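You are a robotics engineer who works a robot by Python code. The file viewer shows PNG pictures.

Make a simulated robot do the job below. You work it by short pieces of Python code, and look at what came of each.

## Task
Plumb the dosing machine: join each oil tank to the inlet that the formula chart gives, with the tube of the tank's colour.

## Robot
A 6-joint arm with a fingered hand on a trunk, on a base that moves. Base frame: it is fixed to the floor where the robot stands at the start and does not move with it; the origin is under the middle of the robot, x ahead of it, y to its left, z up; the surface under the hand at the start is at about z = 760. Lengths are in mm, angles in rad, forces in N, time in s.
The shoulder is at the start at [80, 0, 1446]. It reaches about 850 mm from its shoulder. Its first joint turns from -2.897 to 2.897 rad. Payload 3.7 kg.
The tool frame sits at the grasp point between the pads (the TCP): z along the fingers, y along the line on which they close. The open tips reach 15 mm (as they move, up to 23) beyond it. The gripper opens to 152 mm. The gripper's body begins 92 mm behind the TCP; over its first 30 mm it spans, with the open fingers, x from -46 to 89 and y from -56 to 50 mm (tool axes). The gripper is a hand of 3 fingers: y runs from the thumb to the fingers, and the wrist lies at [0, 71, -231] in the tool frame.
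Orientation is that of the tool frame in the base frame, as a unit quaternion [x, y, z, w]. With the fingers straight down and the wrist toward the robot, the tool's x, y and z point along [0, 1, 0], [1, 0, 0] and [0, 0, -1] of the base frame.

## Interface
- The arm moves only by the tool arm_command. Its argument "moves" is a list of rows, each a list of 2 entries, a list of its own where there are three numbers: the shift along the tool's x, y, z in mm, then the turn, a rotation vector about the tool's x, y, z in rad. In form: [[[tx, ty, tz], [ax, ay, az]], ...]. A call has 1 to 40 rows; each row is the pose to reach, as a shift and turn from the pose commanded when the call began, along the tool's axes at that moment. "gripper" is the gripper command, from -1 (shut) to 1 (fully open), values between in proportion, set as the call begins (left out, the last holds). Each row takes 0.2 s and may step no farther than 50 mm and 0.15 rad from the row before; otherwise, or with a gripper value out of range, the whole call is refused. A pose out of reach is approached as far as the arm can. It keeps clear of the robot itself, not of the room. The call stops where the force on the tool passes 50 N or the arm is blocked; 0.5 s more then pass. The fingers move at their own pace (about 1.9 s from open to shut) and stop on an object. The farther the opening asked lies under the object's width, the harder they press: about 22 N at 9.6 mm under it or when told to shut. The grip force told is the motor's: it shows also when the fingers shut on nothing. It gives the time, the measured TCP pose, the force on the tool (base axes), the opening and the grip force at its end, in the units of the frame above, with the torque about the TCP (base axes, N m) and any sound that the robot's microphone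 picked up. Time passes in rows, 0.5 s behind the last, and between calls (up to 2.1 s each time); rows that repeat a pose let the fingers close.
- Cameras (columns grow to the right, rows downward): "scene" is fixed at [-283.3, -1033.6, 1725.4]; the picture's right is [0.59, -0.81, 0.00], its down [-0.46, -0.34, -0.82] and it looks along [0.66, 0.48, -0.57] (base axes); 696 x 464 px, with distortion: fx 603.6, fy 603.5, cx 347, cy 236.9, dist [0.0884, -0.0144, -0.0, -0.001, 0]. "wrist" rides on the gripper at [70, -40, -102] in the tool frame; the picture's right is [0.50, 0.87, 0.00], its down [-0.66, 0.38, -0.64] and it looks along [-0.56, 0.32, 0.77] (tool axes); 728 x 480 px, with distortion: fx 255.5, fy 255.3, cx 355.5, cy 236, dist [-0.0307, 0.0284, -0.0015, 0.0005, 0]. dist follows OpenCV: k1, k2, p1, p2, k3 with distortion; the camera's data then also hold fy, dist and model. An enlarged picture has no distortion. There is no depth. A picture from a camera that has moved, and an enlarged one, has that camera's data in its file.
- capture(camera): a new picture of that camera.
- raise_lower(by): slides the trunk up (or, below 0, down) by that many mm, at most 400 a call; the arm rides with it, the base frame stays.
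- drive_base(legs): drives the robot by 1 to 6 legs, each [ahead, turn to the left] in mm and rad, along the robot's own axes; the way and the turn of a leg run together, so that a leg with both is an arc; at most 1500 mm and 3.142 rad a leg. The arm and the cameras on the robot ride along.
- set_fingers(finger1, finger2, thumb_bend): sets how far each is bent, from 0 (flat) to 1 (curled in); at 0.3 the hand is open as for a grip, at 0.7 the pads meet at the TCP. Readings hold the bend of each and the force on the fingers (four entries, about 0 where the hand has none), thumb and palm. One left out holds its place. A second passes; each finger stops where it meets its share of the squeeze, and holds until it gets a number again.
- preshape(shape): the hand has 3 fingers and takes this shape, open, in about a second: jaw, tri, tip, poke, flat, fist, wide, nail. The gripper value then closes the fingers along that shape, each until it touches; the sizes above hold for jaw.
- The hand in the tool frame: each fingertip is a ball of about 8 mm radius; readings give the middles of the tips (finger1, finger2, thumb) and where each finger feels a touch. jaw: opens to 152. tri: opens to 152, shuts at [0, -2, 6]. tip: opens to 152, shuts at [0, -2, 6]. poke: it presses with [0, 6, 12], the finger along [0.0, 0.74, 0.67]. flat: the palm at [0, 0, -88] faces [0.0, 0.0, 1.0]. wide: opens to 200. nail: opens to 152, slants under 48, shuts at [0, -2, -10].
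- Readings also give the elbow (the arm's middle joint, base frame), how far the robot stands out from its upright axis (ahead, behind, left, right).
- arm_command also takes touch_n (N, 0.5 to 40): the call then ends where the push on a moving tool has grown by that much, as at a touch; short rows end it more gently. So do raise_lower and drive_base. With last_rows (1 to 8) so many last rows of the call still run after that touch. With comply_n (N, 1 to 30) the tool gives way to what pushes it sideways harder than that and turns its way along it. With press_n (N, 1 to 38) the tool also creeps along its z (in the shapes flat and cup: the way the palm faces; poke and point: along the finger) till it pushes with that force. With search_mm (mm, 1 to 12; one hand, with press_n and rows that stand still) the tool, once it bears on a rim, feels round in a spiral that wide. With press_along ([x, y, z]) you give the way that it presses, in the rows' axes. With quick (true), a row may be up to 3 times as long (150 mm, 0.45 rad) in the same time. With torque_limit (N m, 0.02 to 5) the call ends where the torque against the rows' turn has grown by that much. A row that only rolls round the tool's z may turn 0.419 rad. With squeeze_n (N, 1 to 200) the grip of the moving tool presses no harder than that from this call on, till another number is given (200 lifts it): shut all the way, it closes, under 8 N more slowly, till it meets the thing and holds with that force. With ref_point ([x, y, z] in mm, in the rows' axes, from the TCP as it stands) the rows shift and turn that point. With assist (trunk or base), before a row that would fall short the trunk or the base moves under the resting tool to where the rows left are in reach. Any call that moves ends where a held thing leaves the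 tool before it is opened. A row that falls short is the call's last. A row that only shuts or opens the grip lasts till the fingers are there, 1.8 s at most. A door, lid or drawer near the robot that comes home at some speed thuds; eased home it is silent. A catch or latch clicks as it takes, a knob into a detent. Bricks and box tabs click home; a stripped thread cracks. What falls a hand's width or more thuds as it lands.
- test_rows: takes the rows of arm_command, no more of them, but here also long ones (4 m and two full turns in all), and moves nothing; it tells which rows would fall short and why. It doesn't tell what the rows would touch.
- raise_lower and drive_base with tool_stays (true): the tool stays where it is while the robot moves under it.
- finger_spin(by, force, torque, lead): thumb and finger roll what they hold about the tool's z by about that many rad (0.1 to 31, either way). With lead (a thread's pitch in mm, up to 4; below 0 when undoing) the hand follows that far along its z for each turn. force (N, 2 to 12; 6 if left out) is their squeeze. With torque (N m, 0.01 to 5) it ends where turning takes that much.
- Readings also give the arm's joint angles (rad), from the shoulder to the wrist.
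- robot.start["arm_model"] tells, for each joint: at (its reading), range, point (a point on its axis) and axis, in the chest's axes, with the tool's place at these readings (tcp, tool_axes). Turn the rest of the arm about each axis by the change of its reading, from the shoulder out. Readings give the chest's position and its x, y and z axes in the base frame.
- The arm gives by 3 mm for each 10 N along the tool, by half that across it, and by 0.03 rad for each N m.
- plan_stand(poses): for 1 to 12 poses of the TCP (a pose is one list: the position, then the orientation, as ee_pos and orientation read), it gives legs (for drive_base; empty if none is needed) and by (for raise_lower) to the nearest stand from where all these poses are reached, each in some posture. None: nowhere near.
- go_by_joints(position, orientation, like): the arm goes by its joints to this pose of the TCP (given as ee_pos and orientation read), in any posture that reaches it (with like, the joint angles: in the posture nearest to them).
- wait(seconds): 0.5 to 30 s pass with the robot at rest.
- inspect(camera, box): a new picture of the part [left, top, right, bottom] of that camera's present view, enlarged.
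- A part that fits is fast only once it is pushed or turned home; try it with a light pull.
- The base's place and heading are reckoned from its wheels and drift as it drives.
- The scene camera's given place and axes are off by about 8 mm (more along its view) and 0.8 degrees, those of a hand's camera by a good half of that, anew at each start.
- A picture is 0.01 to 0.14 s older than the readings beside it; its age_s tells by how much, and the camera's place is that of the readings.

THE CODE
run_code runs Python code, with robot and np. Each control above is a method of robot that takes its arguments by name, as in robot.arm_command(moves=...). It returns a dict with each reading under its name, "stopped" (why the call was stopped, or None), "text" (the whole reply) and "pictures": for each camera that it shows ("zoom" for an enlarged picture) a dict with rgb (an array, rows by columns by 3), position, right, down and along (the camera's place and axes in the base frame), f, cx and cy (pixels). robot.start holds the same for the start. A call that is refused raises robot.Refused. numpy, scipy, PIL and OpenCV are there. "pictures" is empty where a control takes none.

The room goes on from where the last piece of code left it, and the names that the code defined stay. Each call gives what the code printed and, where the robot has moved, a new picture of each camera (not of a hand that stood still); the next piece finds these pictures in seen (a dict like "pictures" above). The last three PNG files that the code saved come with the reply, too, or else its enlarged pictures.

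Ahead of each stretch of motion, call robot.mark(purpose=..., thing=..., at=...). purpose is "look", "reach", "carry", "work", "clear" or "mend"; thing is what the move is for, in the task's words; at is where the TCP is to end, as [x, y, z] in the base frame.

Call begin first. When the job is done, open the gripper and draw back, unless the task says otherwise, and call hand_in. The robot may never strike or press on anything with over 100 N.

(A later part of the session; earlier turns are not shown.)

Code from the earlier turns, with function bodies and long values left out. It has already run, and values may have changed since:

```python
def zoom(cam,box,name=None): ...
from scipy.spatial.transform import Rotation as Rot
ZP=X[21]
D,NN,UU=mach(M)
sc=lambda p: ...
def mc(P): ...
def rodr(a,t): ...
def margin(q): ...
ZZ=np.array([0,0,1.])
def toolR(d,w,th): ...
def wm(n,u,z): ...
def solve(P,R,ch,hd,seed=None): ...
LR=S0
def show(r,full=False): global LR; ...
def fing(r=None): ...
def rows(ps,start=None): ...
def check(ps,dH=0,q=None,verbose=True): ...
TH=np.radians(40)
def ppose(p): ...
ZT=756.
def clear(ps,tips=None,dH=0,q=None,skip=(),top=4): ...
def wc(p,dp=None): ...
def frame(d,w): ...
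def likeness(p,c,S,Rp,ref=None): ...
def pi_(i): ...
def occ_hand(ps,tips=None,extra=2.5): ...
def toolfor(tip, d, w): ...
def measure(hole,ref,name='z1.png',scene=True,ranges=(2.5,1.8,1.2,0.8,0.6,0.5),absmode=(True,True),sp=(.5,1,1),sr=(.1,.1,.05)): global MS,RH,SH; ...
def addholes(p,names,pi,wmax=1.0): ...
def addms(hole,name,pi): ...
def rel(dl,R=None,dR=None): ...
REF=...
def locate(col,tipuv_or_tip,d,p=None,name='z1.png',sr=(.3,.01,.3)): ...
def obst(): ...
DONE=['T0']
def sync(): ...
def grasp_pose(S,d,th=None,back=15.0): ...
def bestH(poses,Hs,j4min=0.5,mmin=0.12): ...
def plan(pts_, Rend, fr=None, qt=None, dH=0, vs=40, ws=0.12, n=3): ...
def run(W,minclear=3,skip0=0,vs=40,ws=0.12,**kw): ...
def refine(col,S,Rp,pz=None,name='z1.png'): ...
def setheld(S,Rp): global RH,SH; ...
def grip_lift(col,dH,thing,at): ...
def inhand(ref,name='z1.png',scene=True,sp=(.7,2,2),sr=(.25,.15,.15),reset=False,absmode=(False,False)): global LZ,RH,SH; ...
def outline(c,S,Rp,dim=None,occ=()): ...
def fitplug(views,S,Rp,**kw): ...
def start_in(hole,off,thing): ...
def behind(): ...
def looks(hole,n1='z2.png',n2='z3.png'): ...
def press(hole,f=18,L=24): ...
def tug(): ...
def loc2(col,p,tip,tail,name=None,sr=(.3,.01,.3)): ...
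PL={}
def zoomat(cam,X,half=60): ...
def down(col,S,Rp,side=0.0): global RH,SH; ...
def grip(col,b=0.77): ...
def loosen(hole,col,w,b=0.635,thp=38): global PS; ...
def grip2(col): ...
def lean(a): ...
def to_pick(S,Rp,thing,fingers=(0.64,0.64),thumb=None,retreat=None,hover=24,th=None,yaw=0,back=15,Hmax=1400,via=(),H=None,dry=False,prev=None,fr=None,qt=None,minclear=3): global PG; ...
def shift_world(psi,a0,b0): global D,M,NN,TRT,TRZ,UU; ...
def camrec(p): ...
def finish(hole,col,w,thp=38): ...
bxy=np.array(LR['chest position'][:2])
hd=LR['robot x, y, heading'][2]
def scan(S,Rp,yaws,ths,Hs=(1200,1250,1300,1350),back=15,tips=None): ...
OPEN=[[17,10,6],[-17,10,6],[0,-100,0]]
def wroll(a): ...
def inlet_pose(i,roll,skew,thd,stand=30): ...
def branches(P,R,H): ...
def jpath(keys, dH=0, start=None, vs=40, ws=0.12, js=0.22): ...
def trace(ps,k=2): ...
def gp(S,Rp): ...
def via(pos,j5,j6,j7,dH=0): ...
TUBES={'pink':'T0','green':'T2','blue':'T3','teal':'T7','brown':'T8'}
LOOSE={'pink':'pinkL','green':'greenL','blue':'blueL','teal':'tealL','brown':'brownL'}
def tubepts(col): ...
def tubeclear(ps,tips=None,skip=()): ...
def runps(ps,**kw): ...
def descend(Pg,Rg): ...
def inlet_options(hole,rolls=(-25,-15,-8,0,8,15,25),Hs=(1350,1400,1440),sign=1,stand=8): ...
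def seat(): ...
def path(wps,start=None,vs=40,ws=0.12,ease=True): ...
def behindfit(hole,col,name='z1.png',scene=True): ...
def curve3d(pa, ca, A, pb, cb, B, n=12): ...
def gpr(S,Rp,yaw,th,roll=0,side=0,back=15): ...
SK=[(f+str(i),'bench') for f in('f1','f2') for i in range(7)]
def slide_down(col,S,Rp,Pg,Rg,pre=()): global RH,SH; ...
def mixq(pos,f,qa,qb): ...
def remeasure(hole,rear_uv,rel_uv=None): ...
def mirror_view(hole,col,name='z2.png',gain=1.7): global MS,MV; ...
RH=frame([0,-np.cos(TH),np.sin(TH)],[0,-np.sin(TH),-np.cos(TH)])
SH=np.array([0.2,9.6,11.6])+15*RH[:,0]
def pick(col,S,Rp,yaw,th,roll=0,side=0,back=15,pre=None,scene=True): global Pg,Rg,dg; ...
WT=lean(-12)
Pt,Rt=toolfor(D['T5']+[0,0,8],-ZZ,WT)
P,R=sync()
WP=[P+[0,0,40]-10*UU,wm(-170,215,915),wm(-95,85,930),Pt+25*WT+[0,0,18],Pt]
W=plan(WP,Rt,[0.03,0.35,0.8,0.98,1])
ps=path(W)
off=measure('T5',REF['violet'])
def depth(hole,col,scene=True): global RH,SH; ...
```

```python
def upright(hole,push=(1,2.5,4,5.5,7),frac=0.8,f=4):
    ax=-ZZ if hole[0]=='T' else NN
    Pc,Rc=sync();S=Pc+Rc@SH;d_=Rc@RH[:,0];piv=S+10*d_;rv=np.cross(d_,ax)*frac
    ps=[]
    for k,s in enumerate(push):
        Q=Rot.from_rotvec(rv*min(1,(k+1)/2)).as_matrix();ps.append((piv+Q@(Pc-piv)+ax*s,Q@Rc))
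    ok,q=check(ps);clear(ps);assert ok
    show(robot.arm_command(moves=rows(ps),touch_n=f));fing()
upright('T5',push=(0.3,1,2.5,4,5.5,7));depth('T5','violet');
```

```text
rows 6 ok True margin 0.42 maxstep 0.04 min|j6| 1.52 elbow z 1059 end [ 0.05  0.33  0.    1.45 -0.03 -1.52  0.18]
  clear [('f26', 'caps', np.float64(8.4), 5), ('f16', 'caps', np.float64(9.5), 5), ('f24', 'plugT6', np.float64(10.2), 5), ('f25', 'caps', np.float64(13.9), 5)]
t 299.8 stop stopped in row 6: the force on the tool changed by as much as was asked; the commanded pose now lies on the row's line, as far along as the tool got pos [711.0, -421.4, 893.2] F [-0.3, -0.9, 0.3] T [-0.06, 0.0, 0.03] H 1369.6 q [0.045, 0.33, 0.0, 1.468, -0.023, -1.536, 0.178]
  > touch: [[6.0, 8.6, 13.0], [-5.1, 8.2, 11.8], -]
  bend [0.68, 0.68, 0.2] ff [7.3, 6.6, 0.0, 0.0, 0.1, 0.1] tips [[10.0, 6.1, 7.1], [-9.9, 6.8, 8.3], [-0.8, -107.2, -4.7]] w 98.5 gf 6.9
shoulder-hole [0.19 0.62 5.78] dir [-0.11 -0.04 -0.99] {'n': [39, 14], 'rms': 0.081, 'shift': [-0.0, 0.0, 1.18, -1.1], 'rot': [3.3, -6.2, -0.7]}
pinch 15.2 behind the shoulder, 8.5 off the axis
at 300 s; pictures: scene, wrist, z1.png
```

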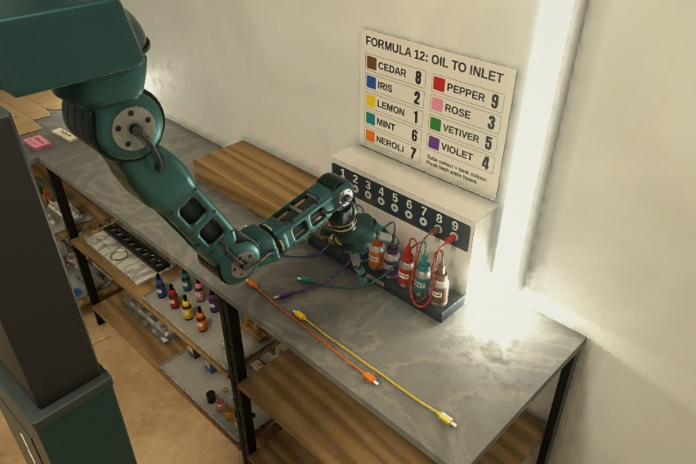

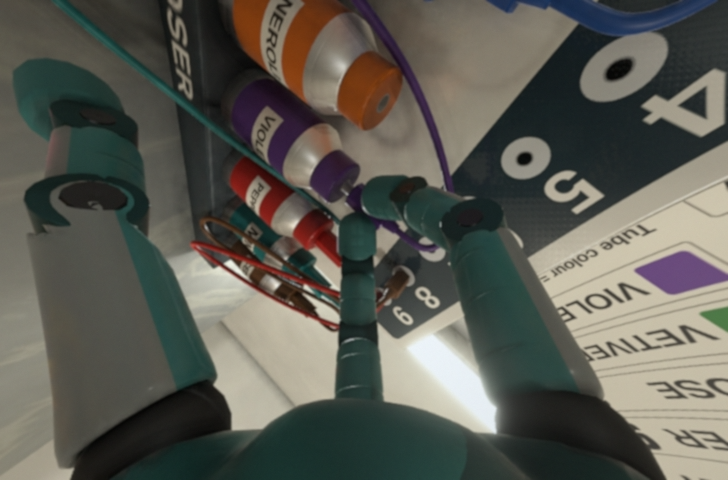

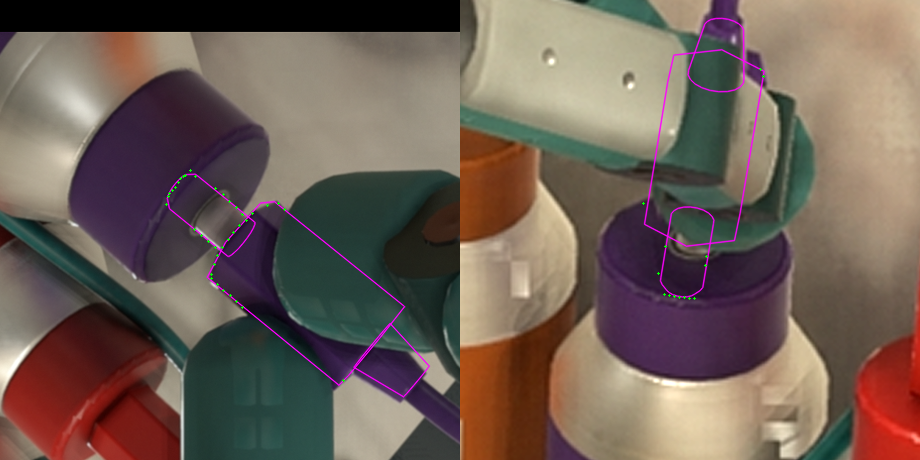

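```python
Pc,Rc=sync();d_=Rc@RH[:,0];RH=Rc.T@Rot.from_rotvec(np.cross(d_,-ZZ)*0.7).as_matrix()@Rc@RH
if loosen('T5','violet',WT,thp=38):
    PS['Pn']=PS['Pn']-0.7*ZZ
    ps=path([(PS['Pn'],PS['Rn'])],start=(PS['P'],PS['R']),vs=12,ws=0.08,ease=False);ok,q=check(ps);clear(ps+[(PS['Pn']-[0,0,12],PS['Rn'])])
    assert ok
    behind()
looks('T5');
```

```text
t 300.7 stop None pos [710.9, -421.3, 893.1] F [0.3, -0.6, -0.7] T [-0.04, 0.04, 0.02] H 1369.7 q [0.049, 0.333, 0.0, 1.466, -0.016, -1.545, 0.176]
shoulder-hole [1.42 0.4  6.11] moved in hand [-0.22  0.77  0.53] dir [-0.06 -0.03 -1.  ] {'n': [50], 'rms': 0.097, 'shift': [0.0, -0.0], 'rot': [0.1, -1.2, -0.3]}
rows 2 ok True margin 0.36 maxstep 0.05 min|j6| 1.60 elbow z 1064 end [ 0.05  0.4   0.    1.44 -0.04 -1.64  0.17]
  clear [('f24', 'plugT6', np.float64(6.0), 2), ('f25', 'plugT6', np.float64(6.7), 2), ('f26', 'plugT6', np.float64(14.2), 2), ('f23', 'plugT6', np.float64(17.8), 2)]
t 301.5 stop None pos [720.8, -424.9, 908.2] F [-0.3, 0.4, 0.4] T [0.03, -0.04, -0.01] H 1369.7 q [0.04, 0.403, 0.0, 1.442, -0.042, -1.639, 0.175]
t 302.4 stop None pos [720.8, -424.8, 908.3] F [0.6, 1.3, 1.3] T [0.01, 0.02, 0.02] H 1369.7 q [0.04, 0.401, 0.0, 1.443, -0.042, -1.635, 0.176]
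  > touch: [[6.5, -0.4, 10.1], [-4.1, -0.9, 10.2], -]
  bend [0.72, 0.72, 0.2] ff [4.1, 2.5, 0.0, 0.0, 0.1, 0.1] tips [[7.4, 3.5, 0.7], [-6.4, 4.3, 2.5], [-0.8, -107.2, -4.7]] w 96.2 gf 3.6
at 302 s; pictures: scene, wrist, z1.png, z2.png, z3.png
```

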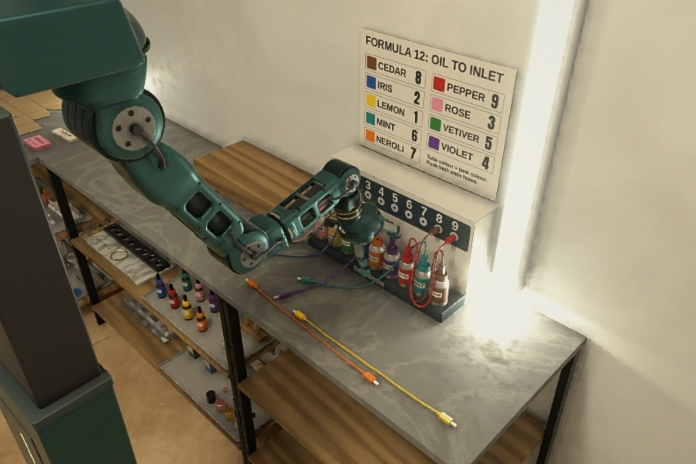

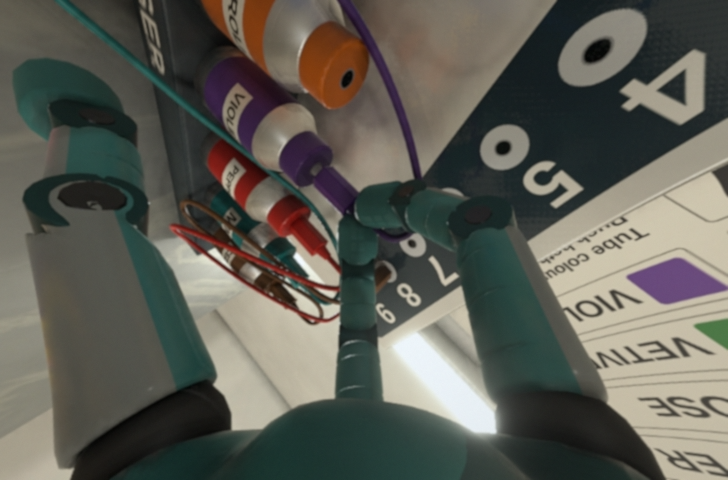

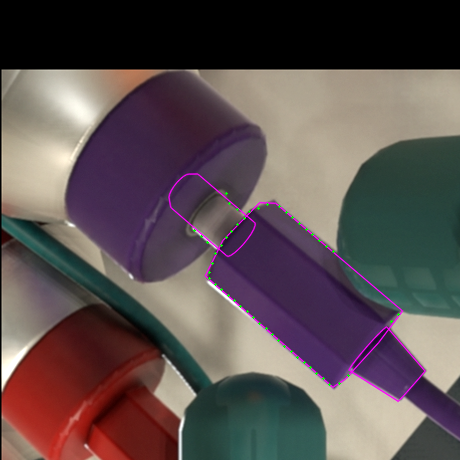

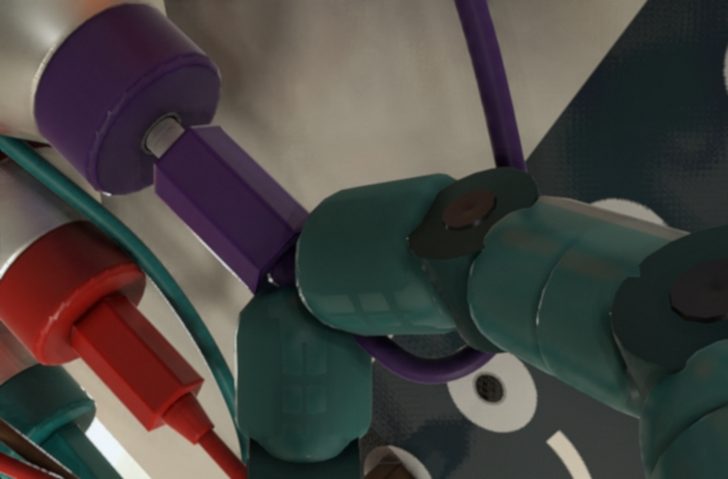

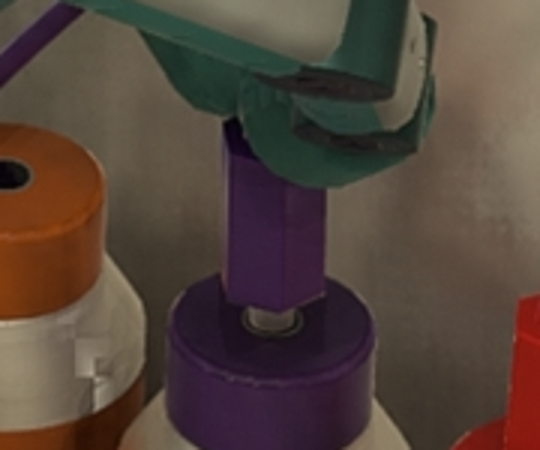

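```python
if press('T5'):
    fing();tug();DONE.append('T5');TUBES['violet']='T5'
looks('T5');print(DONE)
pz0=zoom('scene',[230,240,370,334],'z1.png')
```

```text
t 305.0 stop stopped in row 10: the force on the tool changed by as much as was asked; the commanded pose now lies on the row's line, as far along as the tool got pos [724.1, -425.8, 901.8] F [0.2, -1.3, 3.4] T [-0.01, 0.0, 0.0] H 1370.2 q [0.04, 0.393, 0.0, 1.41, -0.045, -1.564, 0.18]
  > touch: [[5.2, -0.3, 9.4], [-4.8, -1.3, 8.3], -]
  > heard: snap
went 8.2
  bend [0.72, 0.72, 0.2] ff [2.9, 1.6, 0.0, 0.1, 0.0, 0.0] tips [[6.8, 4.3, 0.6], [-6.2, 3.9, 0.8], [-0.8, -107.2, -4.7]] w 95.7 gf 1.8
t 306.1 stop stopped in row 3: the held thing left the tool; the commanded pose is now the measured one pos [726.0, -424.8, 904.6] F [-0.7, -0.8, -2.8] T [0.04, 0.02, -0.04] H 1370.7 q [0.038, 0.396, 0.0, 1.421, -0.044, -1.588, 0.18]
['T0', 'T2', 'T3', 'T7', 'T8', 'I7', 'T6', 'I8', 'T5']
at 306 s; pictures: scene, wrist, z2.png, z3.png, z1.png
```

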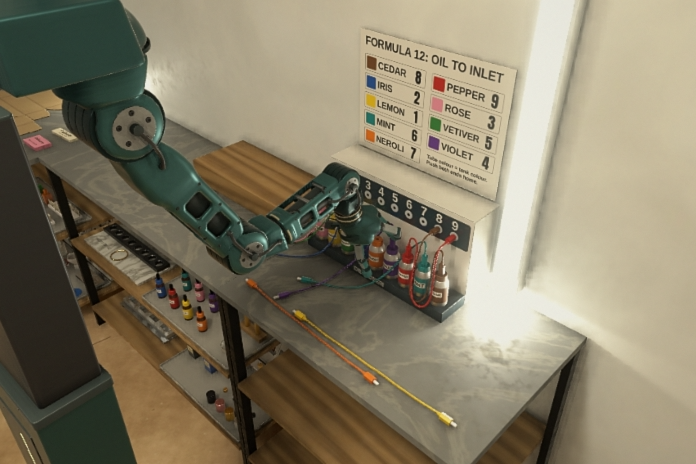

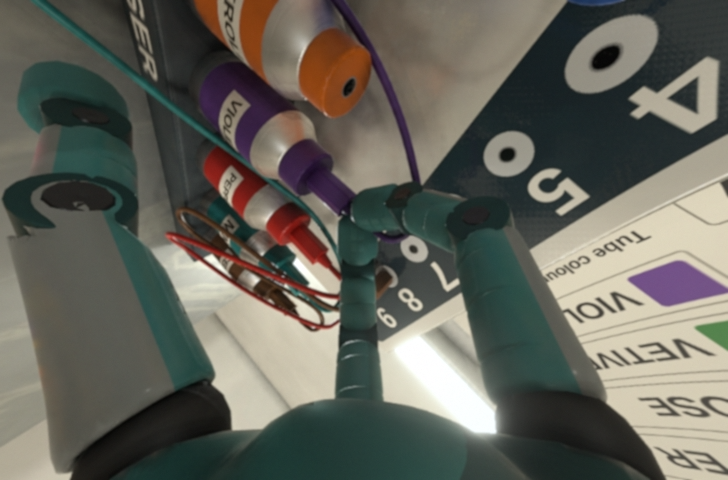

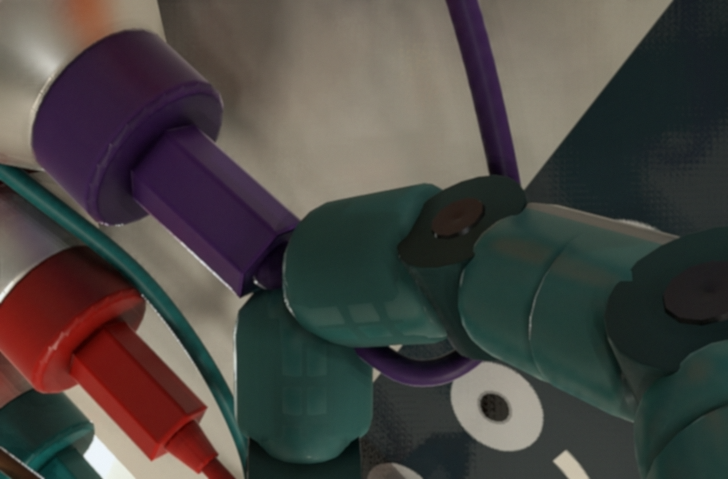

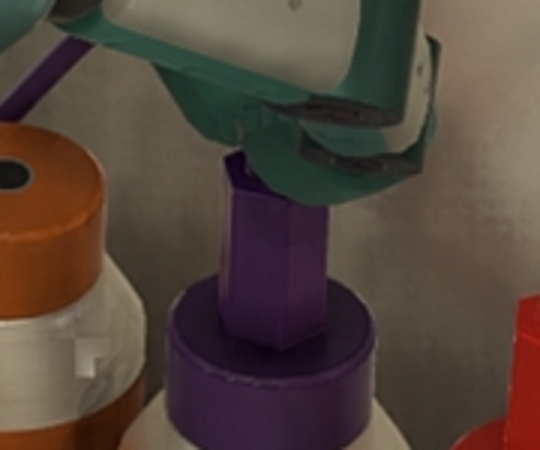

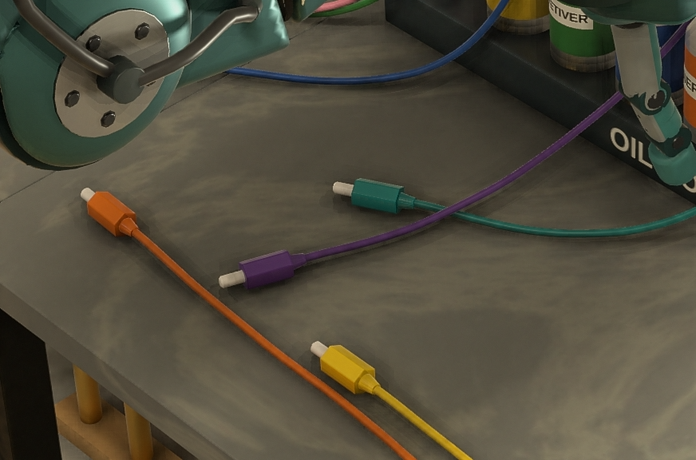

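```python
Sv,Rv,pzv=loc2('violet',pz0,(220,282),(303,261),name='z1.png');PL['violetL']=(Sv,Rv,pzv);LOOSE['violet']='violetL'
scan(Sv,Rv,(0,-10,-15,-20),(28,34,40),Hs=(1250,1300,1340,1370,1400),tips=OPEN)
St,Rt_,pzt=loc2('teal',pz0,(333,187),(414,203),name='z2.png');PL['tealL']=(St,Rt_,pzt)
scan(St,Rt_,(0,-10),(36,42),Hs=(1250,1300,1340,1370),tips=OPEN)
```

```text
violet S [ 521.9  -235.15  766.51] m [-231.58 -109.73  766.51] dir n,u -0.916 -0.402 {'n': [85], 'rms': 0.058, 'shift': [0.0, -0.0], 'rot': [11.6, -0.0, 0.5]}
0 28 ['1250 m-0.43 j4 0.7', '--', '--', '--', '--']  clear [('wrist', 'plugT3', np.float64(18.4), 0), ('wrist', 'plugT2', np.float64(35.4), 0)]
0 34 ['--', '--', '--', '--', '--']
0 40 ['--', '--', '--', '--', '--']
-10 28 ['1250 m-0.39 j4 0.9', '1300 m-0.18 j4 0.5', '--', '--', '--']  clear [('wrist', 'plugT3', np.float64(34.9), 0), ('wrist', 'plugT5', np.float64(44.1), 0)]
-10 34 ['1250 m-0.35 j4 0.6', '--', '--', '--', '--']  clear [('wrist', 'plugT3', np.float64(19.3), 0), ('wrist', 'plugT5', np.float64(19.9), 0)]
-10 40 ['--', '--', '--', '--', '--']
-15 28 ['1250 m-0.36 j4 1.0', '1300 m-0.19 j4 0.6', '--', '--', '--']  clear [('wrist', 'plugT5', np.float64(45.3), 0), ('wrist', 'plugT3', np.float64(46.2), 0)]
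-15 34 ['1250 m-0.34 j4 0.7', '--', '--', '--', '--']  clear [('wrist', 'plugT5', np.float64(21.6), 0), ('wrist', 'caps', np.float64(28.7), 0)]
-15 40 ['--', '--', '--', '--', '--']
-20 28 ['1250 m-0.32 j4 1.0', '1300 m-0.18 j4 0.7', '--', '--', '--']  clear [('wrist', 'plugT5', np.float64(49.6), 0), ('th6', 'bench', np.float64(58.4), 0)]
-20 34 ['1250 m-0.32 j4 0.8', '--', '--', '--', '--']  clear [('wrist', 'plugT5', np.float64(27.7), 0), ('wrist', 'caps', np.float64(36.6), 0)]
-20 40 ['1250 m-0.28 j4 0.5', '--', '--', '--', '--']  clear [('wrist', 'plugT5', np.float64(10.3), 0), ('wrist', 'caps', np.float64(15.0), 0)]
teal S [ 605.55 -238.72  766.51] m [-148.32 -118.58  766.51] dir n,u -0.427 -0.904 {'n': [77], 'rms': 0.075, 'shift': [-0.0, -0.0], 'rot': [9.0, -0.1, -1.6]}
0 36 ['1250 m0.04 j4 0.3', '--', '--', '--']  clear [('wrist', 'plugT5', np.float64(3.1), 0), ('wrist', 'plugT6', np.float64(5.7), 0)]
0 42 ['--', '--', '--', '--']
-10 36 ['1250 m0.07 j4 0.8', '--', '--', '--']  clear [('wrist', 'plugT6', np.float64(32.3), 0), ('cam', 'caps', np.float64(32.7), 0)]
-10 42 ['1250 m0.06 j4 0.6', '--', '--', '--']  clear [('wrist', 'plugT6', np.float64(25.2), 0), ('wrist', 'caps', np.float64(25.2), 0)]
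at 306 s; pictures: z1.png, z2.png
```

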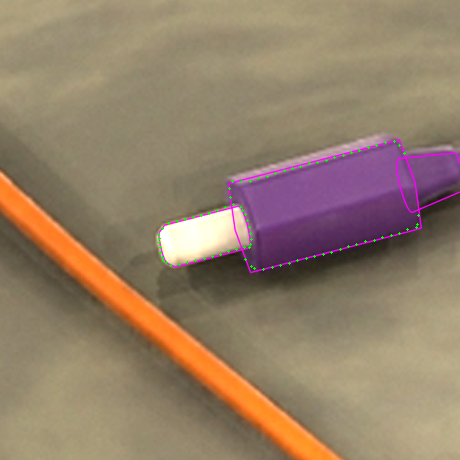

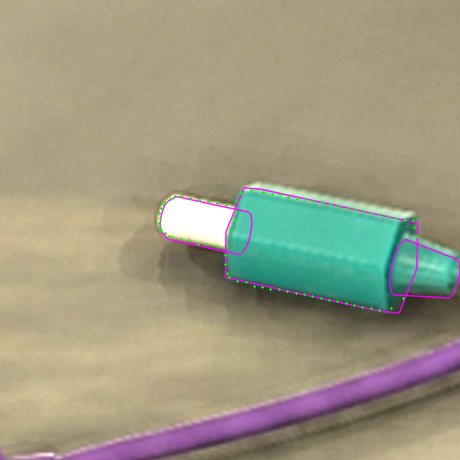

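```python
def plugpose(n,u,ang):
    d=np.sin(np.radians(ang))*NN-np.cos(np.radians(ang))*UU;return wm(n,u,ZP),frame(d,ZZ)
print('start');scan(Sv,Rv,(0,-12),(0,6,12,18),Hs=(1300,1340,1370,1400),tips=OPEN)
for n_,u_,an in [(-208,-128,-8),(-202,-128,5)]:
    print('end',an);scan(*plugpose(n_,u_,an),(0,),(36,42),Hs=(1250,1300,1320,1340,1370),tips=OPEN)
```

```text
start
0 0 ['--', '--', '--', '--']
0 6 ['1300 m-0.30 j4 1.3', '1340 m-0.16 j4 1.1', '1370 m-0.04 j4 0.9', '1400 m0.13 j4 0.7']  clear [('th6', 'bench', np.float64(19.6), 0), ('th5', 'bench', np.float64(25.6), 0)]
0 12 ['1300 m-0.31 j4 1.1', '1340 m-0.16 j4 0.9', '1370 m-0.00 j4 0.6', '--']  clear [('th6', 'bench', np.float64(30.7), 0), ('th5', 'bench', np.float64(36.2), 0)]
0 18 ['1300 m-0.30 j4 0.9', '1340 m-0.10 j4 0.6', '--', '--']  clear [('th6', 'bench', np.float64(41.5), 0), ('th5', 'bench', np.float64(46.3), 0)]
-12 0 ['--', '--', '--', '--']
-12 6 ['1300 m-0.22 j4 1.3', '1340 m-0.09 j4 1.2', '1370 m0.02 j4 1.0', '1400 m0.16 j4 0.8']  clear [('th6', 'bench', np.float64(19.5), 0), ('th5', 'bench', np.float64(25.6), 0)]
-12 12 ['1300 m-0.24 j4 1.2', '1340 m-0.10 j4 1.0', '1370 m0.02 j4 0.8', '1400 m0.23 j4 0.4']  clear [('th6', 'bench', np.float64(30.7), 0), ('th5', 'bench', np.float64(36.2), 0)]
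-12 18 ['1300 m-0.24 j4 1.0', '1340 m-0.09 j4 0.8', '1370 m0.12 j4 0.4', '--']  clear [('th6', 'bench', np.float64(41.5), 0), ('th5', 'bench', np.float64(46.3), 0)]
end -8
0 36 ['1250 m0.11 j4 1.4', '1300 m0.16 j4 1.1', '1320 m0.19 j4 1.0', '1340 m0.22 j4 0.9', '1370 m0.29 j4 0.6']  clear [('body', 'bench', np.float64(65.0), 0), ('th6', 'bench', np.float64(70.7), 0)]
0 42 ['1250 m0.08 j4 1.3', '1300 m0.13 j4 1.0', '1320 m0.15 j4 0.9', '1340 m0.19 j4 0.7', '--']  clear [('body', 'bench', np.float64(57.2), 0), ('th6', 'bench', np.float64(79.0), 0)]
end 5
0 36 ['1250 m0.29 j4 1.6', '1300 m0.34 j4 1.3', '1320 m0.36 j4 1.2', '1340 m0.38 j4 1.1', '1370 m0.42 j4 0.9']  clear [('body', 'bench', np.float64(65.0), 0), ('th6', 'bench', np.float64(70.7), 0)]
0 42 ['1250 m0.27 j4 1.5', '1300 m0.30 j4 1.2', '1320 m0.32 j4 1.1', '1340 m0.33 j4 1.0', '1370 m0.37 j4 0.7']  clear [('body', 'bench', np.float64(57.2), 0), ('th6', 'bench', np.float64(79.0), 0)]
at 306 s; pictures: none, as the robot has not moved
```

```python
Sv,Rv,inf=fitplug([(pzv,sc(pzv))],Sv,frame(Rv[:,0],ZZ),sp=(3,3,.05),sr=(.03,.01,.2),ref=REF['violet'],name='z1.png',ranges=(2.5,1.5,1,.7,.6),absmode=[True]);print(mc(Sv),Rv[:,0]@NN,Rv[:,0]@UU,pi_(inf))
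PL['violetL']=(Sv,Rv,pzv)
scan(Sv,Rv,(0,-5),(6,9),Hs=(1385,1400,1410),tips=OPEN)
for n_,u_,an in [(-210,-140,5),(-210,-140,12),(-220,-135,8)]:
    print('end',n_,an);scan(*plugpose(n_,u_,an),(0,),(40,44),Hs=(1370,1385,1400),tips=OPEN)
RH=frame([0,-np.cos(TH),np.sin(TH)],[0,-np.sin(TH),-np.cos(TH)]);SH=np.array([0.2,9.6,12.6])+15*RH[:,0]
inlet_options('I3',rolls=(-15,0,15),Hs=(1350,1390),sign=1)
```

```text
[-231.42 -110.11  766.51] -0.9295731599280145 -0.36863545111163376 {'n': [72], 'rms': 0.056, 'shift': [0.0, 0.0], 'rot': [0.5, 0.0, 2.1]}
0 6 ['1385 m0.03 j4 0.8', '1400 m0.13 j4 0.6', '1410 m0.21 j4 0.5']  clear [('th6', 'bench', np.float64(19.7), 0), ('th5', 'bench', np.float64(25.6), 0)]
0 9 ['1385 m0.06 j4 0.6', '1400 m0.21 j4 0.4', '--']  clear [('th6', 'bench', np.float64(25.2), 0), ('th5', 'bench', np.float64(30.9), 0)]
-5 6 ['1385 m0.05 j4 0.8', '1400 m0.13 j4 0.7', '1410 m0.20 j4 0.6']  clear [('th6', 'bench', np.float64(19.5), 0), ('th5', 'bench', np.float64(25.6), 0)]
-5 9 ['1385 m0.07 j4 0.7', '1400 m0.18 j4 0.5', '--']  clear [('th6', 'bench', np.float64(25.1), 0), ('th5', 'bench', np.float64(30.9), 0)]
end -210 5
0 40 ['1370 m0.41 j4 0.9', '1385 m0.43 j4 0.7', '1400 m0.45 j4 0.5']  clear [('body', 'bench', np.float64(60.0), 0), ('th6', 'bench', np.float64(76.3), 0)]
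0 44 ['1370 m0.37 j4 0.7', '1385 m0.39 j4 0.5', '--']  clear [('body', 'bench', np.float64(54.4), 0), ('th6', 'bench', np.float64(81.5), 0)]
end -210 12
0 40 ['1370 m0.50 j4 1.0', '1385 m0.52 j4 0.9', '1400 m0.53 j4 0.8']  clear [('body', 'bench', np.float64(60.0), 0), ('th6', 'bench', np.float64(76.3), 0)]
0 44 ['1370 m0.46 j4 0.9', '1385 m0.47 j4 0.8', '1400 m0.48 j4 0.6']  clear [('body', 'bench', np.float64(54.4), 0), ('th6', 'bench', np.float64(81.5), 0)]
end -220 8
0 40 ['1370 m0.42 j4 1.0', '1385 m0.44 j4 0.9', '1400 m0.46 j4 0.7']  clear [('body', 'bench', np.float64(60.0), 0), ('th6', 'bench', np.float64(76.3), 0)]
0 44 ['1370 m0.38 j4 0.9', '1385 m0.40 j4 0.7', '1400 m0.42 j4 0.5']  clear [('body', 'bench', np.float64(54.4), 0), ('th6', 'bench', np.float64(81.5), 0)]
1350 -15 m0.26 [-0.21  0.31  0.    1.55  2.6   0.53  0.26] thumb over top 14 n 102
1390 -15 m0.43 [-0.21  0.3   0.    1.41  2.43  0.41  0.45] thumb over top 14 n 102
at 306 s; pictures: z1.png
```

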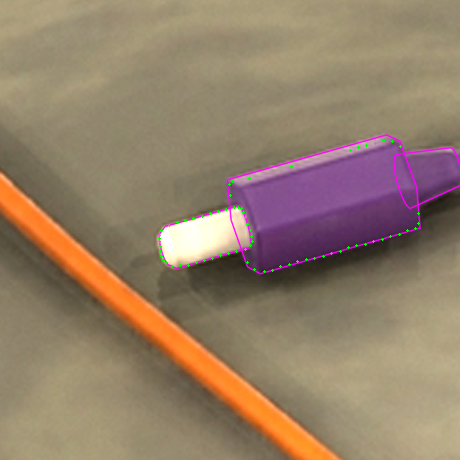

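```python
Pg,Rg,dg=gpr(Sv,Rv,-3,7,0,0,15)
P,R=sync()
def reach_dry(WP,Rg,fr,dH=0,qt=None):
    W=plan(WP,Rg,fr,qt=qt);ps=path(W);ok,q=check(ps);c=clear(ps[2:],tips=[[17,10,6],[-17,10,6],[0,-107,-5]]);tubeclear(ps[2:],tips=[[17,10,6],[-17,10,6],[0,-107,-5]]);trace(ps);return W
robot.mark(purpose='clear',thing='violet tube plug in the violet tank',at=(P+42*WT+[0,0,22]).tolist())
show(robot.set_fingers(finger1=0.64,finger2=0.64))
show(robot.raise_lower(by=22))
P,R=sync()
W=reach_dry([P+42*WT,wm(-165,-55,880),Pg+[0,0,24]],Rg,[0.08,0.7,1])
```

```text
t 307.4 stop None pos [725.5, -424.5, 906.6] F [0.0, 0.3, -0.9] T [-0.03, 0.02, 0.03] H 1370.7 q [0.038, 0.396, 0.0, 1.424, -0.044, -1.592, 0.178]
t 308.4 stop None pos [724.5, -424.3, 926.4] F [-0.9, 0.0, -2.5] T [-0.04, 0.04, 0.01] H 1390.6 q [0.04, 0.396, 0.0, 1.426, -0.044, -1.595, 0.178]
rows 13 ok True margin -0.22 maxstep 0.15 min|j6| 1.68 elbow z 1075 end [-0.15  0.47  0.    0.92  0.49 -2.06  0.68]
  clear [('f16', 'bench', np.float64(26.0), 10), ('f26', 'bench', np.float64(26.0), 10), ('f15', 'bench', np.float64(30.4), 10), ('f25', 'bench', np.float64(30.4), 10)]
  tubes [(22, 'violet', 'f16', 0), (64, 'teal', 'f25', 0), (70, 'blue', 'f14', 0)]
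[[-24, 46, 168], [-82, 19, 164], [-119, -12, 149], [-153, -45, 128], [-193, -79, 91], [-216, -99, 57], [-225, -108, 41], [-225, -108, 41]]
at 308 s; pictures: scene, wrist
```

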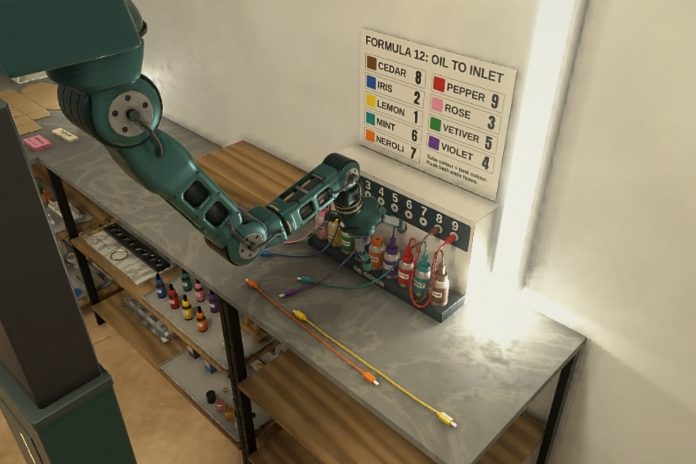

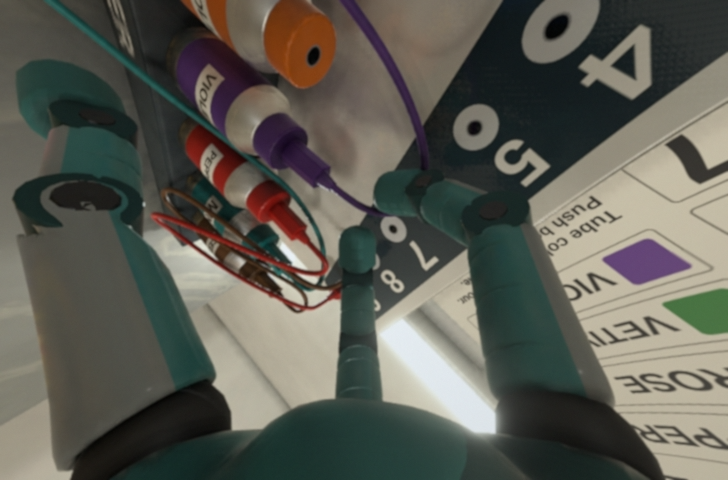

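```python
pz0=zoom('scene',[230,240,370,334],'z2.png')
Sv2,Rv2,pzv2=loc2('violet',seen['scene'],(279,296),(297,290.5),name='z1.png',sr=(.05,.01,.3))
Hc=LR['chest position'][2]
for S_,R_ in ((Sv,Rv),(Sv2,Rv2)):
  for th_ in (-20,-12,-5,3,7):
    o=[]
    for hv in (-2,15,35):
        Pg,Rg,dg=gpr(S_,R_,-4,th_,0,0,15);q=solve(Pg+[0,0,hv],Rg,np.r_[bxy,Hc],hd);o.append('--' if q is None else 'm%.2f j4 %.1f'%(margin(q),q[3]))
    print(th_,o,'thumb h %.0f'%((Pg+Rg@[0,-107,-5])[2]-ZT))
```

```text
violet S [ 535.12 -241.41  766.51] m [-217.58 -105.49  766.51] dir n,u -0.947 -0.32 {'n': [85], 'rms': 0.062, 'shift': [-0.0, -0.0], 'rot': [2.9, -0.0, 1.4]}
-20 ['m0.25 j4 1.4', 'm0.18 j4 1.4', 'm0.10 j4 1.5'] thumb h -20
-12 ['m0.15 j4 1.3', 'm0.09 j4 1.3', 'm0.01 j4 1.4'] thumb h -3
-5 ['m0.10 j4 1.1', 'm0.03 j4 1.2', 'm-0.05 j4 1.3'] thumb h 11
3 ['m0.07 j4 0.9', 'm-0.01 j4 1.0', 'm-0.09 j4 1.1'] thumb h 27
7 ['m0.08 j4 0.7', 'm-0.01 j4 0.9', 'm-0.10 j4 1.0'] thumb h 35
-20 ['m0.24 j4 1.3', 'm0.17 j4 1.4', 'm0.10 j4 1.5'] thumb h -20
-12 ['m0.15 j4 1.2', 'm0.08 j4 1.3', 'm0.01 j4 1.4'] thumb h -3
-5 ['m0.10 j4 1.0', 'm0.03 j4 1.1', 'm-0.05 j4 1.2'] thumb h 11
3 ['m0.09 j4 0.8', 'm0.01 j4 0.9', 'm-0.08 j4 1.0'] thumb h 27
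7 ['m0.14 j4 0.5', 'm0.02 j4 0.7', 'm-0.08 j4 0.9'] thumb h 35
at 308 s; pictures: z2.png, z1.png
```

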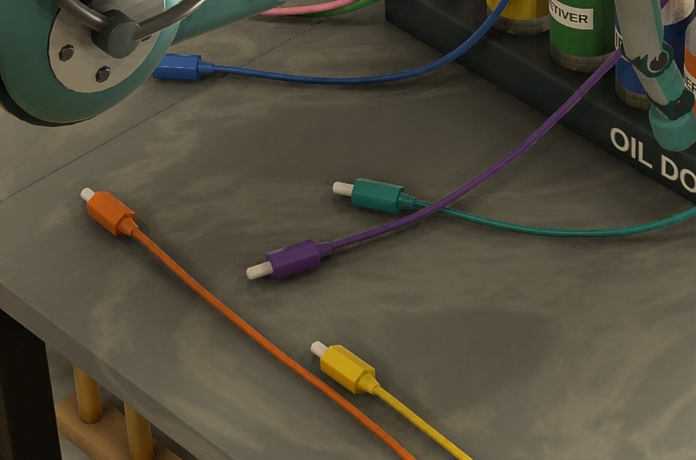

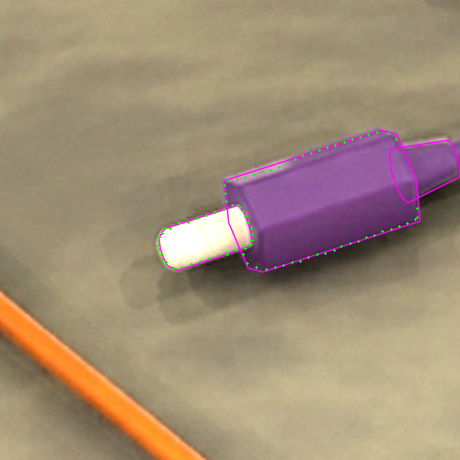

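```python
Pg,Rg,dg=gpr(0.5*(Sv+Sv2),Rv2,-4,-16,0,0,15);P,R=sync()
W=reach_dry([P+40*WT-[0,0,3],wm(-160,-50,860),Pg+[0,0,30]],Rg,[0.08,0.65,1])
robot.mark(purpose='reach',thing='violet tube free plug',at=Pg.tolist())
run(W,skip0=2);fing()
pz0=zoom('scene',[230,240,370,334],'z2.png');zoom('wrist',[250,100,520,330],'z3.png')
```

```text
rows 11 ok True margin 0.04 maxstep 0.11 min|j6| 1.66 elbow z 1061 end [-0.29  0.21  0.    1.42  0.29 -1.94  0.77]
  clear [('th6', 'bench', np.float64(10.6), 8), ('th5', 'bench', np.float64(17.3), 8), ('th4', 'bench', np.float64(26.7), 8), ('f16', 'bench', np.float64(32.0), 8)]
  tubes [(20, 'violet', 'f16', 0), (63, 'teal', 'f25', 0), (71, 'blue', 'f14', 0)]
[[-24, 46, 167], [-87, 15, 150], [-136, -28, 118], [-183, -71, 81], [-210, -96, 55], [-221, -107, 43], [-221, -107, 43]]
rows 11 ok True margin 0.04 maxstep 0.11 min|j6| 1.66 elbow z 1061 end [-0.29  0.21  0.    1.42  0.29 -1.94  0.77]
  clear [('th6', 'bench', np.float64(10.9), 8), ('th5', 'bench', np.float64(17.6), 8), ('th4', 'bench', np.float64(26.9), 8)]
t 310.9 stop None pos [529.7, -237.6, 801.9] F [-0.5, 0.4, 0.7] T [-0.01, -0.04, 0.03] H 1390.6 q [-0.3, 0.208, 0.0, 1.415, 0.284, -1.939, 0.764]
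  bend [0.64, 0.64, 0.2] ff [0.0, 0.0, 0.1, 0.0, 0.0, 0.1] tips [[17.1, 9.8, 6.1], [-17.1, 10.2, 6.5], [-0.8, -106.9, -4.6]] w 103.5 gf 0.0
at 311 s; pictures: scene, wrist, z2.png, z3.png
```

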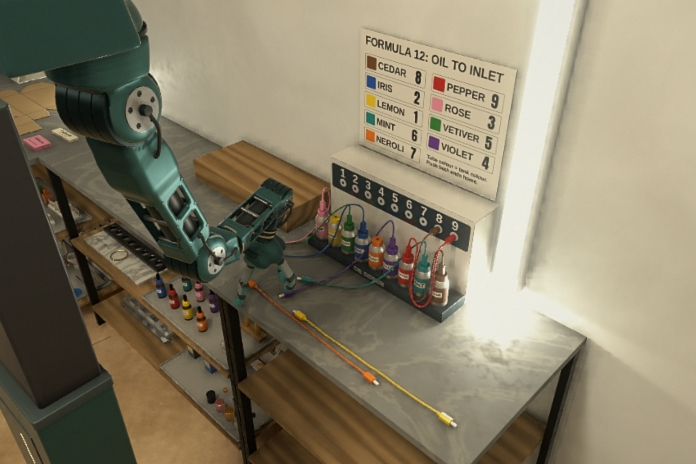

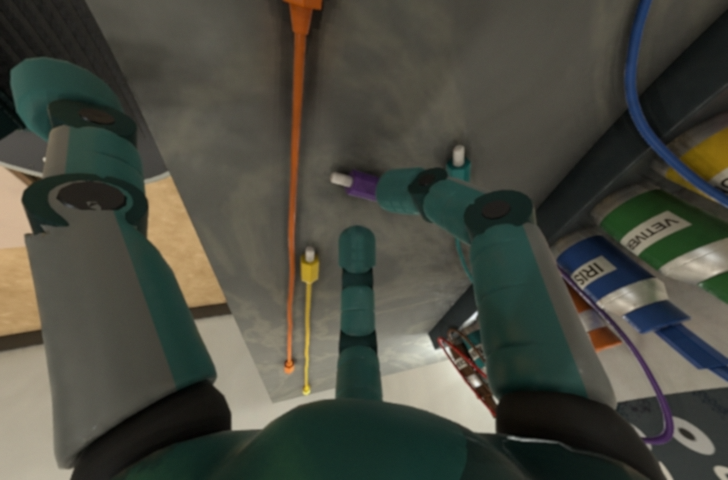

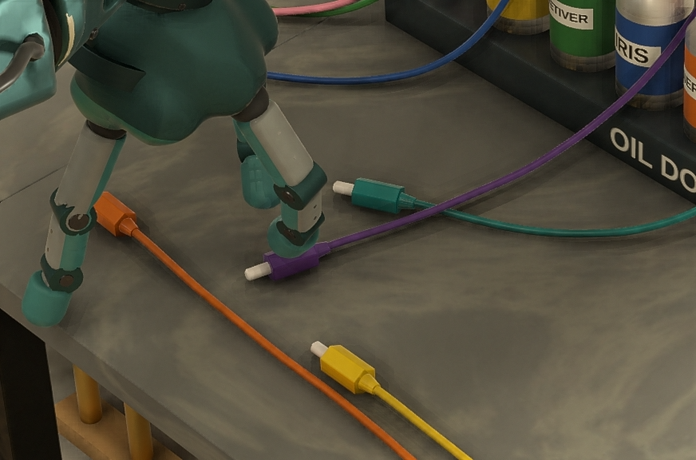

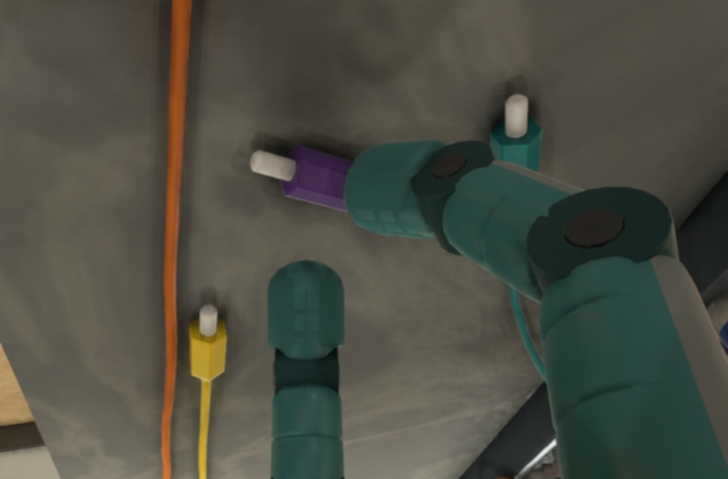

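```python
S2,R2=refine('violet',Sv2,Rv2,pzv2)
def G(th_,h): 
    p,r,_=gpr(S2,R2,-2,th_,0,0,15);return p+[0,0,h],r
Pg,Rg,dg=gpr(S2,R2,-2,4,0,0,15)
ps=[G(-11,24),G(-5,17),G(0.5,11),G(4,7)]+[G(4,z) for z in (4,2,0,-1.5,-3,-4.5)]
ok,q=check(ps);clear(ps,skip=SK);assert ok
show(robot.arm_command(moves=rows(ps),touch_n=3));print('  z over plan %.1f'%(LR['ee_pos'][2]-Pg[2]),LR['finger forces'])
LZ=zoom('wrist',[315,150,445,270]);Pc,Rc=ppose(LZ)
S3,R3,inf=fitplug([(LZ,wc(LZ))],S2,R2,sp=(3,3,1),sr=(.1,.02,.1),occ=occ_hand((Pc,Rc),extra=0.5),ref=REF['violet'],name='z2.png')
SH,RH=Rc.T@(S3-Pc),Rc.T@R3;print('between fingers: mid',SH-15*RH[:,0],'dir',RH[:,0],pi_(inf))
```

```text
refined by [ 0.38 -1.24 -0.05] {'n': [74], 'rms': 0.062, 'shift': [0.0, 0.0], 'rot': [-0.7, 0.2, 0.3]}
rows 10 ok True margin 0.01 maxstep 0.19 min|j6| 1.89 elbow z 1073 end [-0.16  0.56  0.    0.66  0.38 -1.89  0.53]
  clear [('th6', 'bench', np.float64(14.2), 0), ('th5', 'bench', np.float64(20.8), 0), ('th4', 'bench', np.float64(29.5), 9), ('th3', 'bench', np.float64(43.0), 9)]
t 313.5 stop stopped in row 9: the force on the tool changed by as much as was asked; the commanded pose now lies on the row's line, as far along as the tool got pos [541.3, -244.3, 776.3] F [-0.2, -0.5, 1.3] T [-0.04, -0.03, -0.01] H 1390.6 q [-0.162, 0.545, 0.0, 0.707, 0.389, -1.915, 0.539]
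  > touch: [-, [-12.5, 13.2, 16.0], -]
  z over plan -0.4 [0.1, 0.9, 0.0, 0.0, 0.0, 0.1]
between fingers: mid [0.13 8.69 9.56] dir [-0.03 -1.    0.06] {'n': [67], 'rms': 0.072, 'shift': [-0.0, -0.0], 'rot': [-1.7, -0.3, -0.5]}
at 314 s; pictures: scene, wrist, z1.png, z2.png
```

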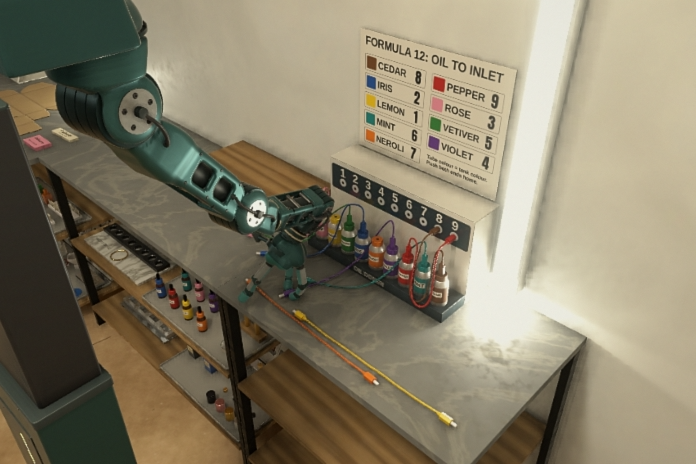

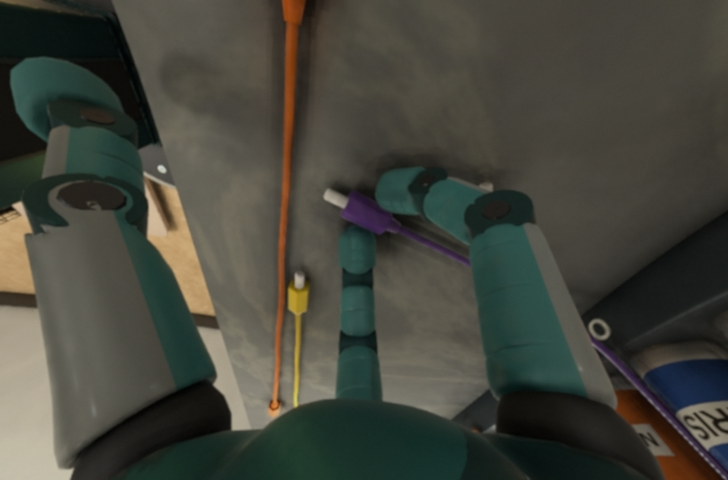

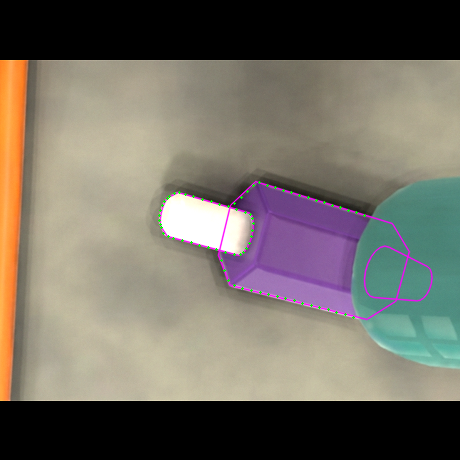

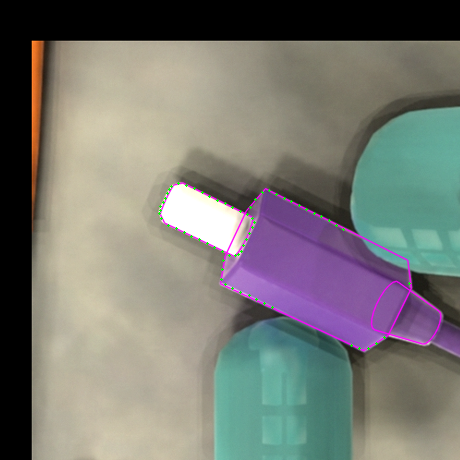

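```python
def turn_path(piv_end,ang_end,th_end,n=14,lift=0.8,piv=np.array([0,7.6,8.0]),pw=1.6):
    Pc,Rc=sync();c0=Pc+Rc@piv;x0=Rc[:,0];d0=np.cross(x0,ZZ);d0=d0*np.sign(d0@(-Rc[:,1]+Rc[:,2]));d0/=np.linalg.norm(d0)
    th0=np.degrees(np.arctan2(Rc[:,2]@d0,-Rc[2,2]));d1=plugpose(0,0,ang_end)[1][:,0]
    a=np.arctan2(np.cross(d0,d1)[2],d0@d1);c1=np.r_[piv_end[:2],c0[2]];ps=[]
    for k in range(1,n+1):
        s=k/n;f=s*s*(3-2*s)*0.5+0.5*s;g=np.clip(f,0,1)**pw
        R_=toolR(rodr(ZZ,a*f)@d0,ZZ,np.radians(th0+(th_end-th0)*g));c=c0+(c1-c0)*f+[0,0,lift*min(1,k/2)*(1-max(0,s-0.6)/0.4)]
        ps.append((c-R_@piv,R_))
    print('turn %.0f deg, lean from %.0f'%(np.degrees(a),th0));return ps
show(robot.set_fingers(finger1=0.695,finger2=0.695));fing()
ps=turn_path(wm(-211,-122,0),10,45,n=15);ok,q=check(ps);clear(ps,skip=SK)
print(max(Rot.from_matrix(b[1]@a[1].T).magnitude() for a,b in zip(ps[:-1],ps[1:])))
inhand(REF['violet'],name='z3.png',scene=False);seat()
```

```text
t 314.5 stop None pos [542.3, -244.5, 779.7] F [-0.7, 0.6, 5.6] T [-0.03, -0.04, 0.0] H 1391.5 q [-0.164, 0.545, 0.0, 0.716, 0.391, -1.92, 0.543]
  > touch: [[5.4, 7.2, 11.2], [-10.3, 10.6, 14.5], -]
  bend [0.68, 0.65, 0.2] ff [5.8, 10.6, 0.1, 0.0, 0.1, 0.1] tips [[10.0, 5.1, 8.0], [-15.1, 8.4, 7.9], [-0.8, -106.9, -4.6]] w 98.8 gf 8.1
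turn -79 deg, lean from 4
rows 15 ok True margin 0.09 maxstep 0.09 min|j6| 1.58 elbow z 1080 end [ 0.27  0.33  0.    0.6   1.46 -1.58  0.92]
  clear [('th6', 'bench', np.float64(23.7), 0), ('th5', 'bench', np.float64(29.1), 0), ('th4', 'bench', np.float64(37.0), 0), ('th3', 'bench', np.float64(50.5), 0)]
0.1330901386326966
inhand mid [-0.94  6.5  11.  ] tip [ -4.33 -20.26  11.96] pitch 2.1 yaw -7.2 {'n': [56], 'rms': 0.055, 'shift': [0.0, 0.0], 'rot': [-8.4, -1.9, 5.4]}
pinch 15.1 behind the shoulder, 3.0 off the axis
at 315 s; pictures: scene, wrist, z3.png
```

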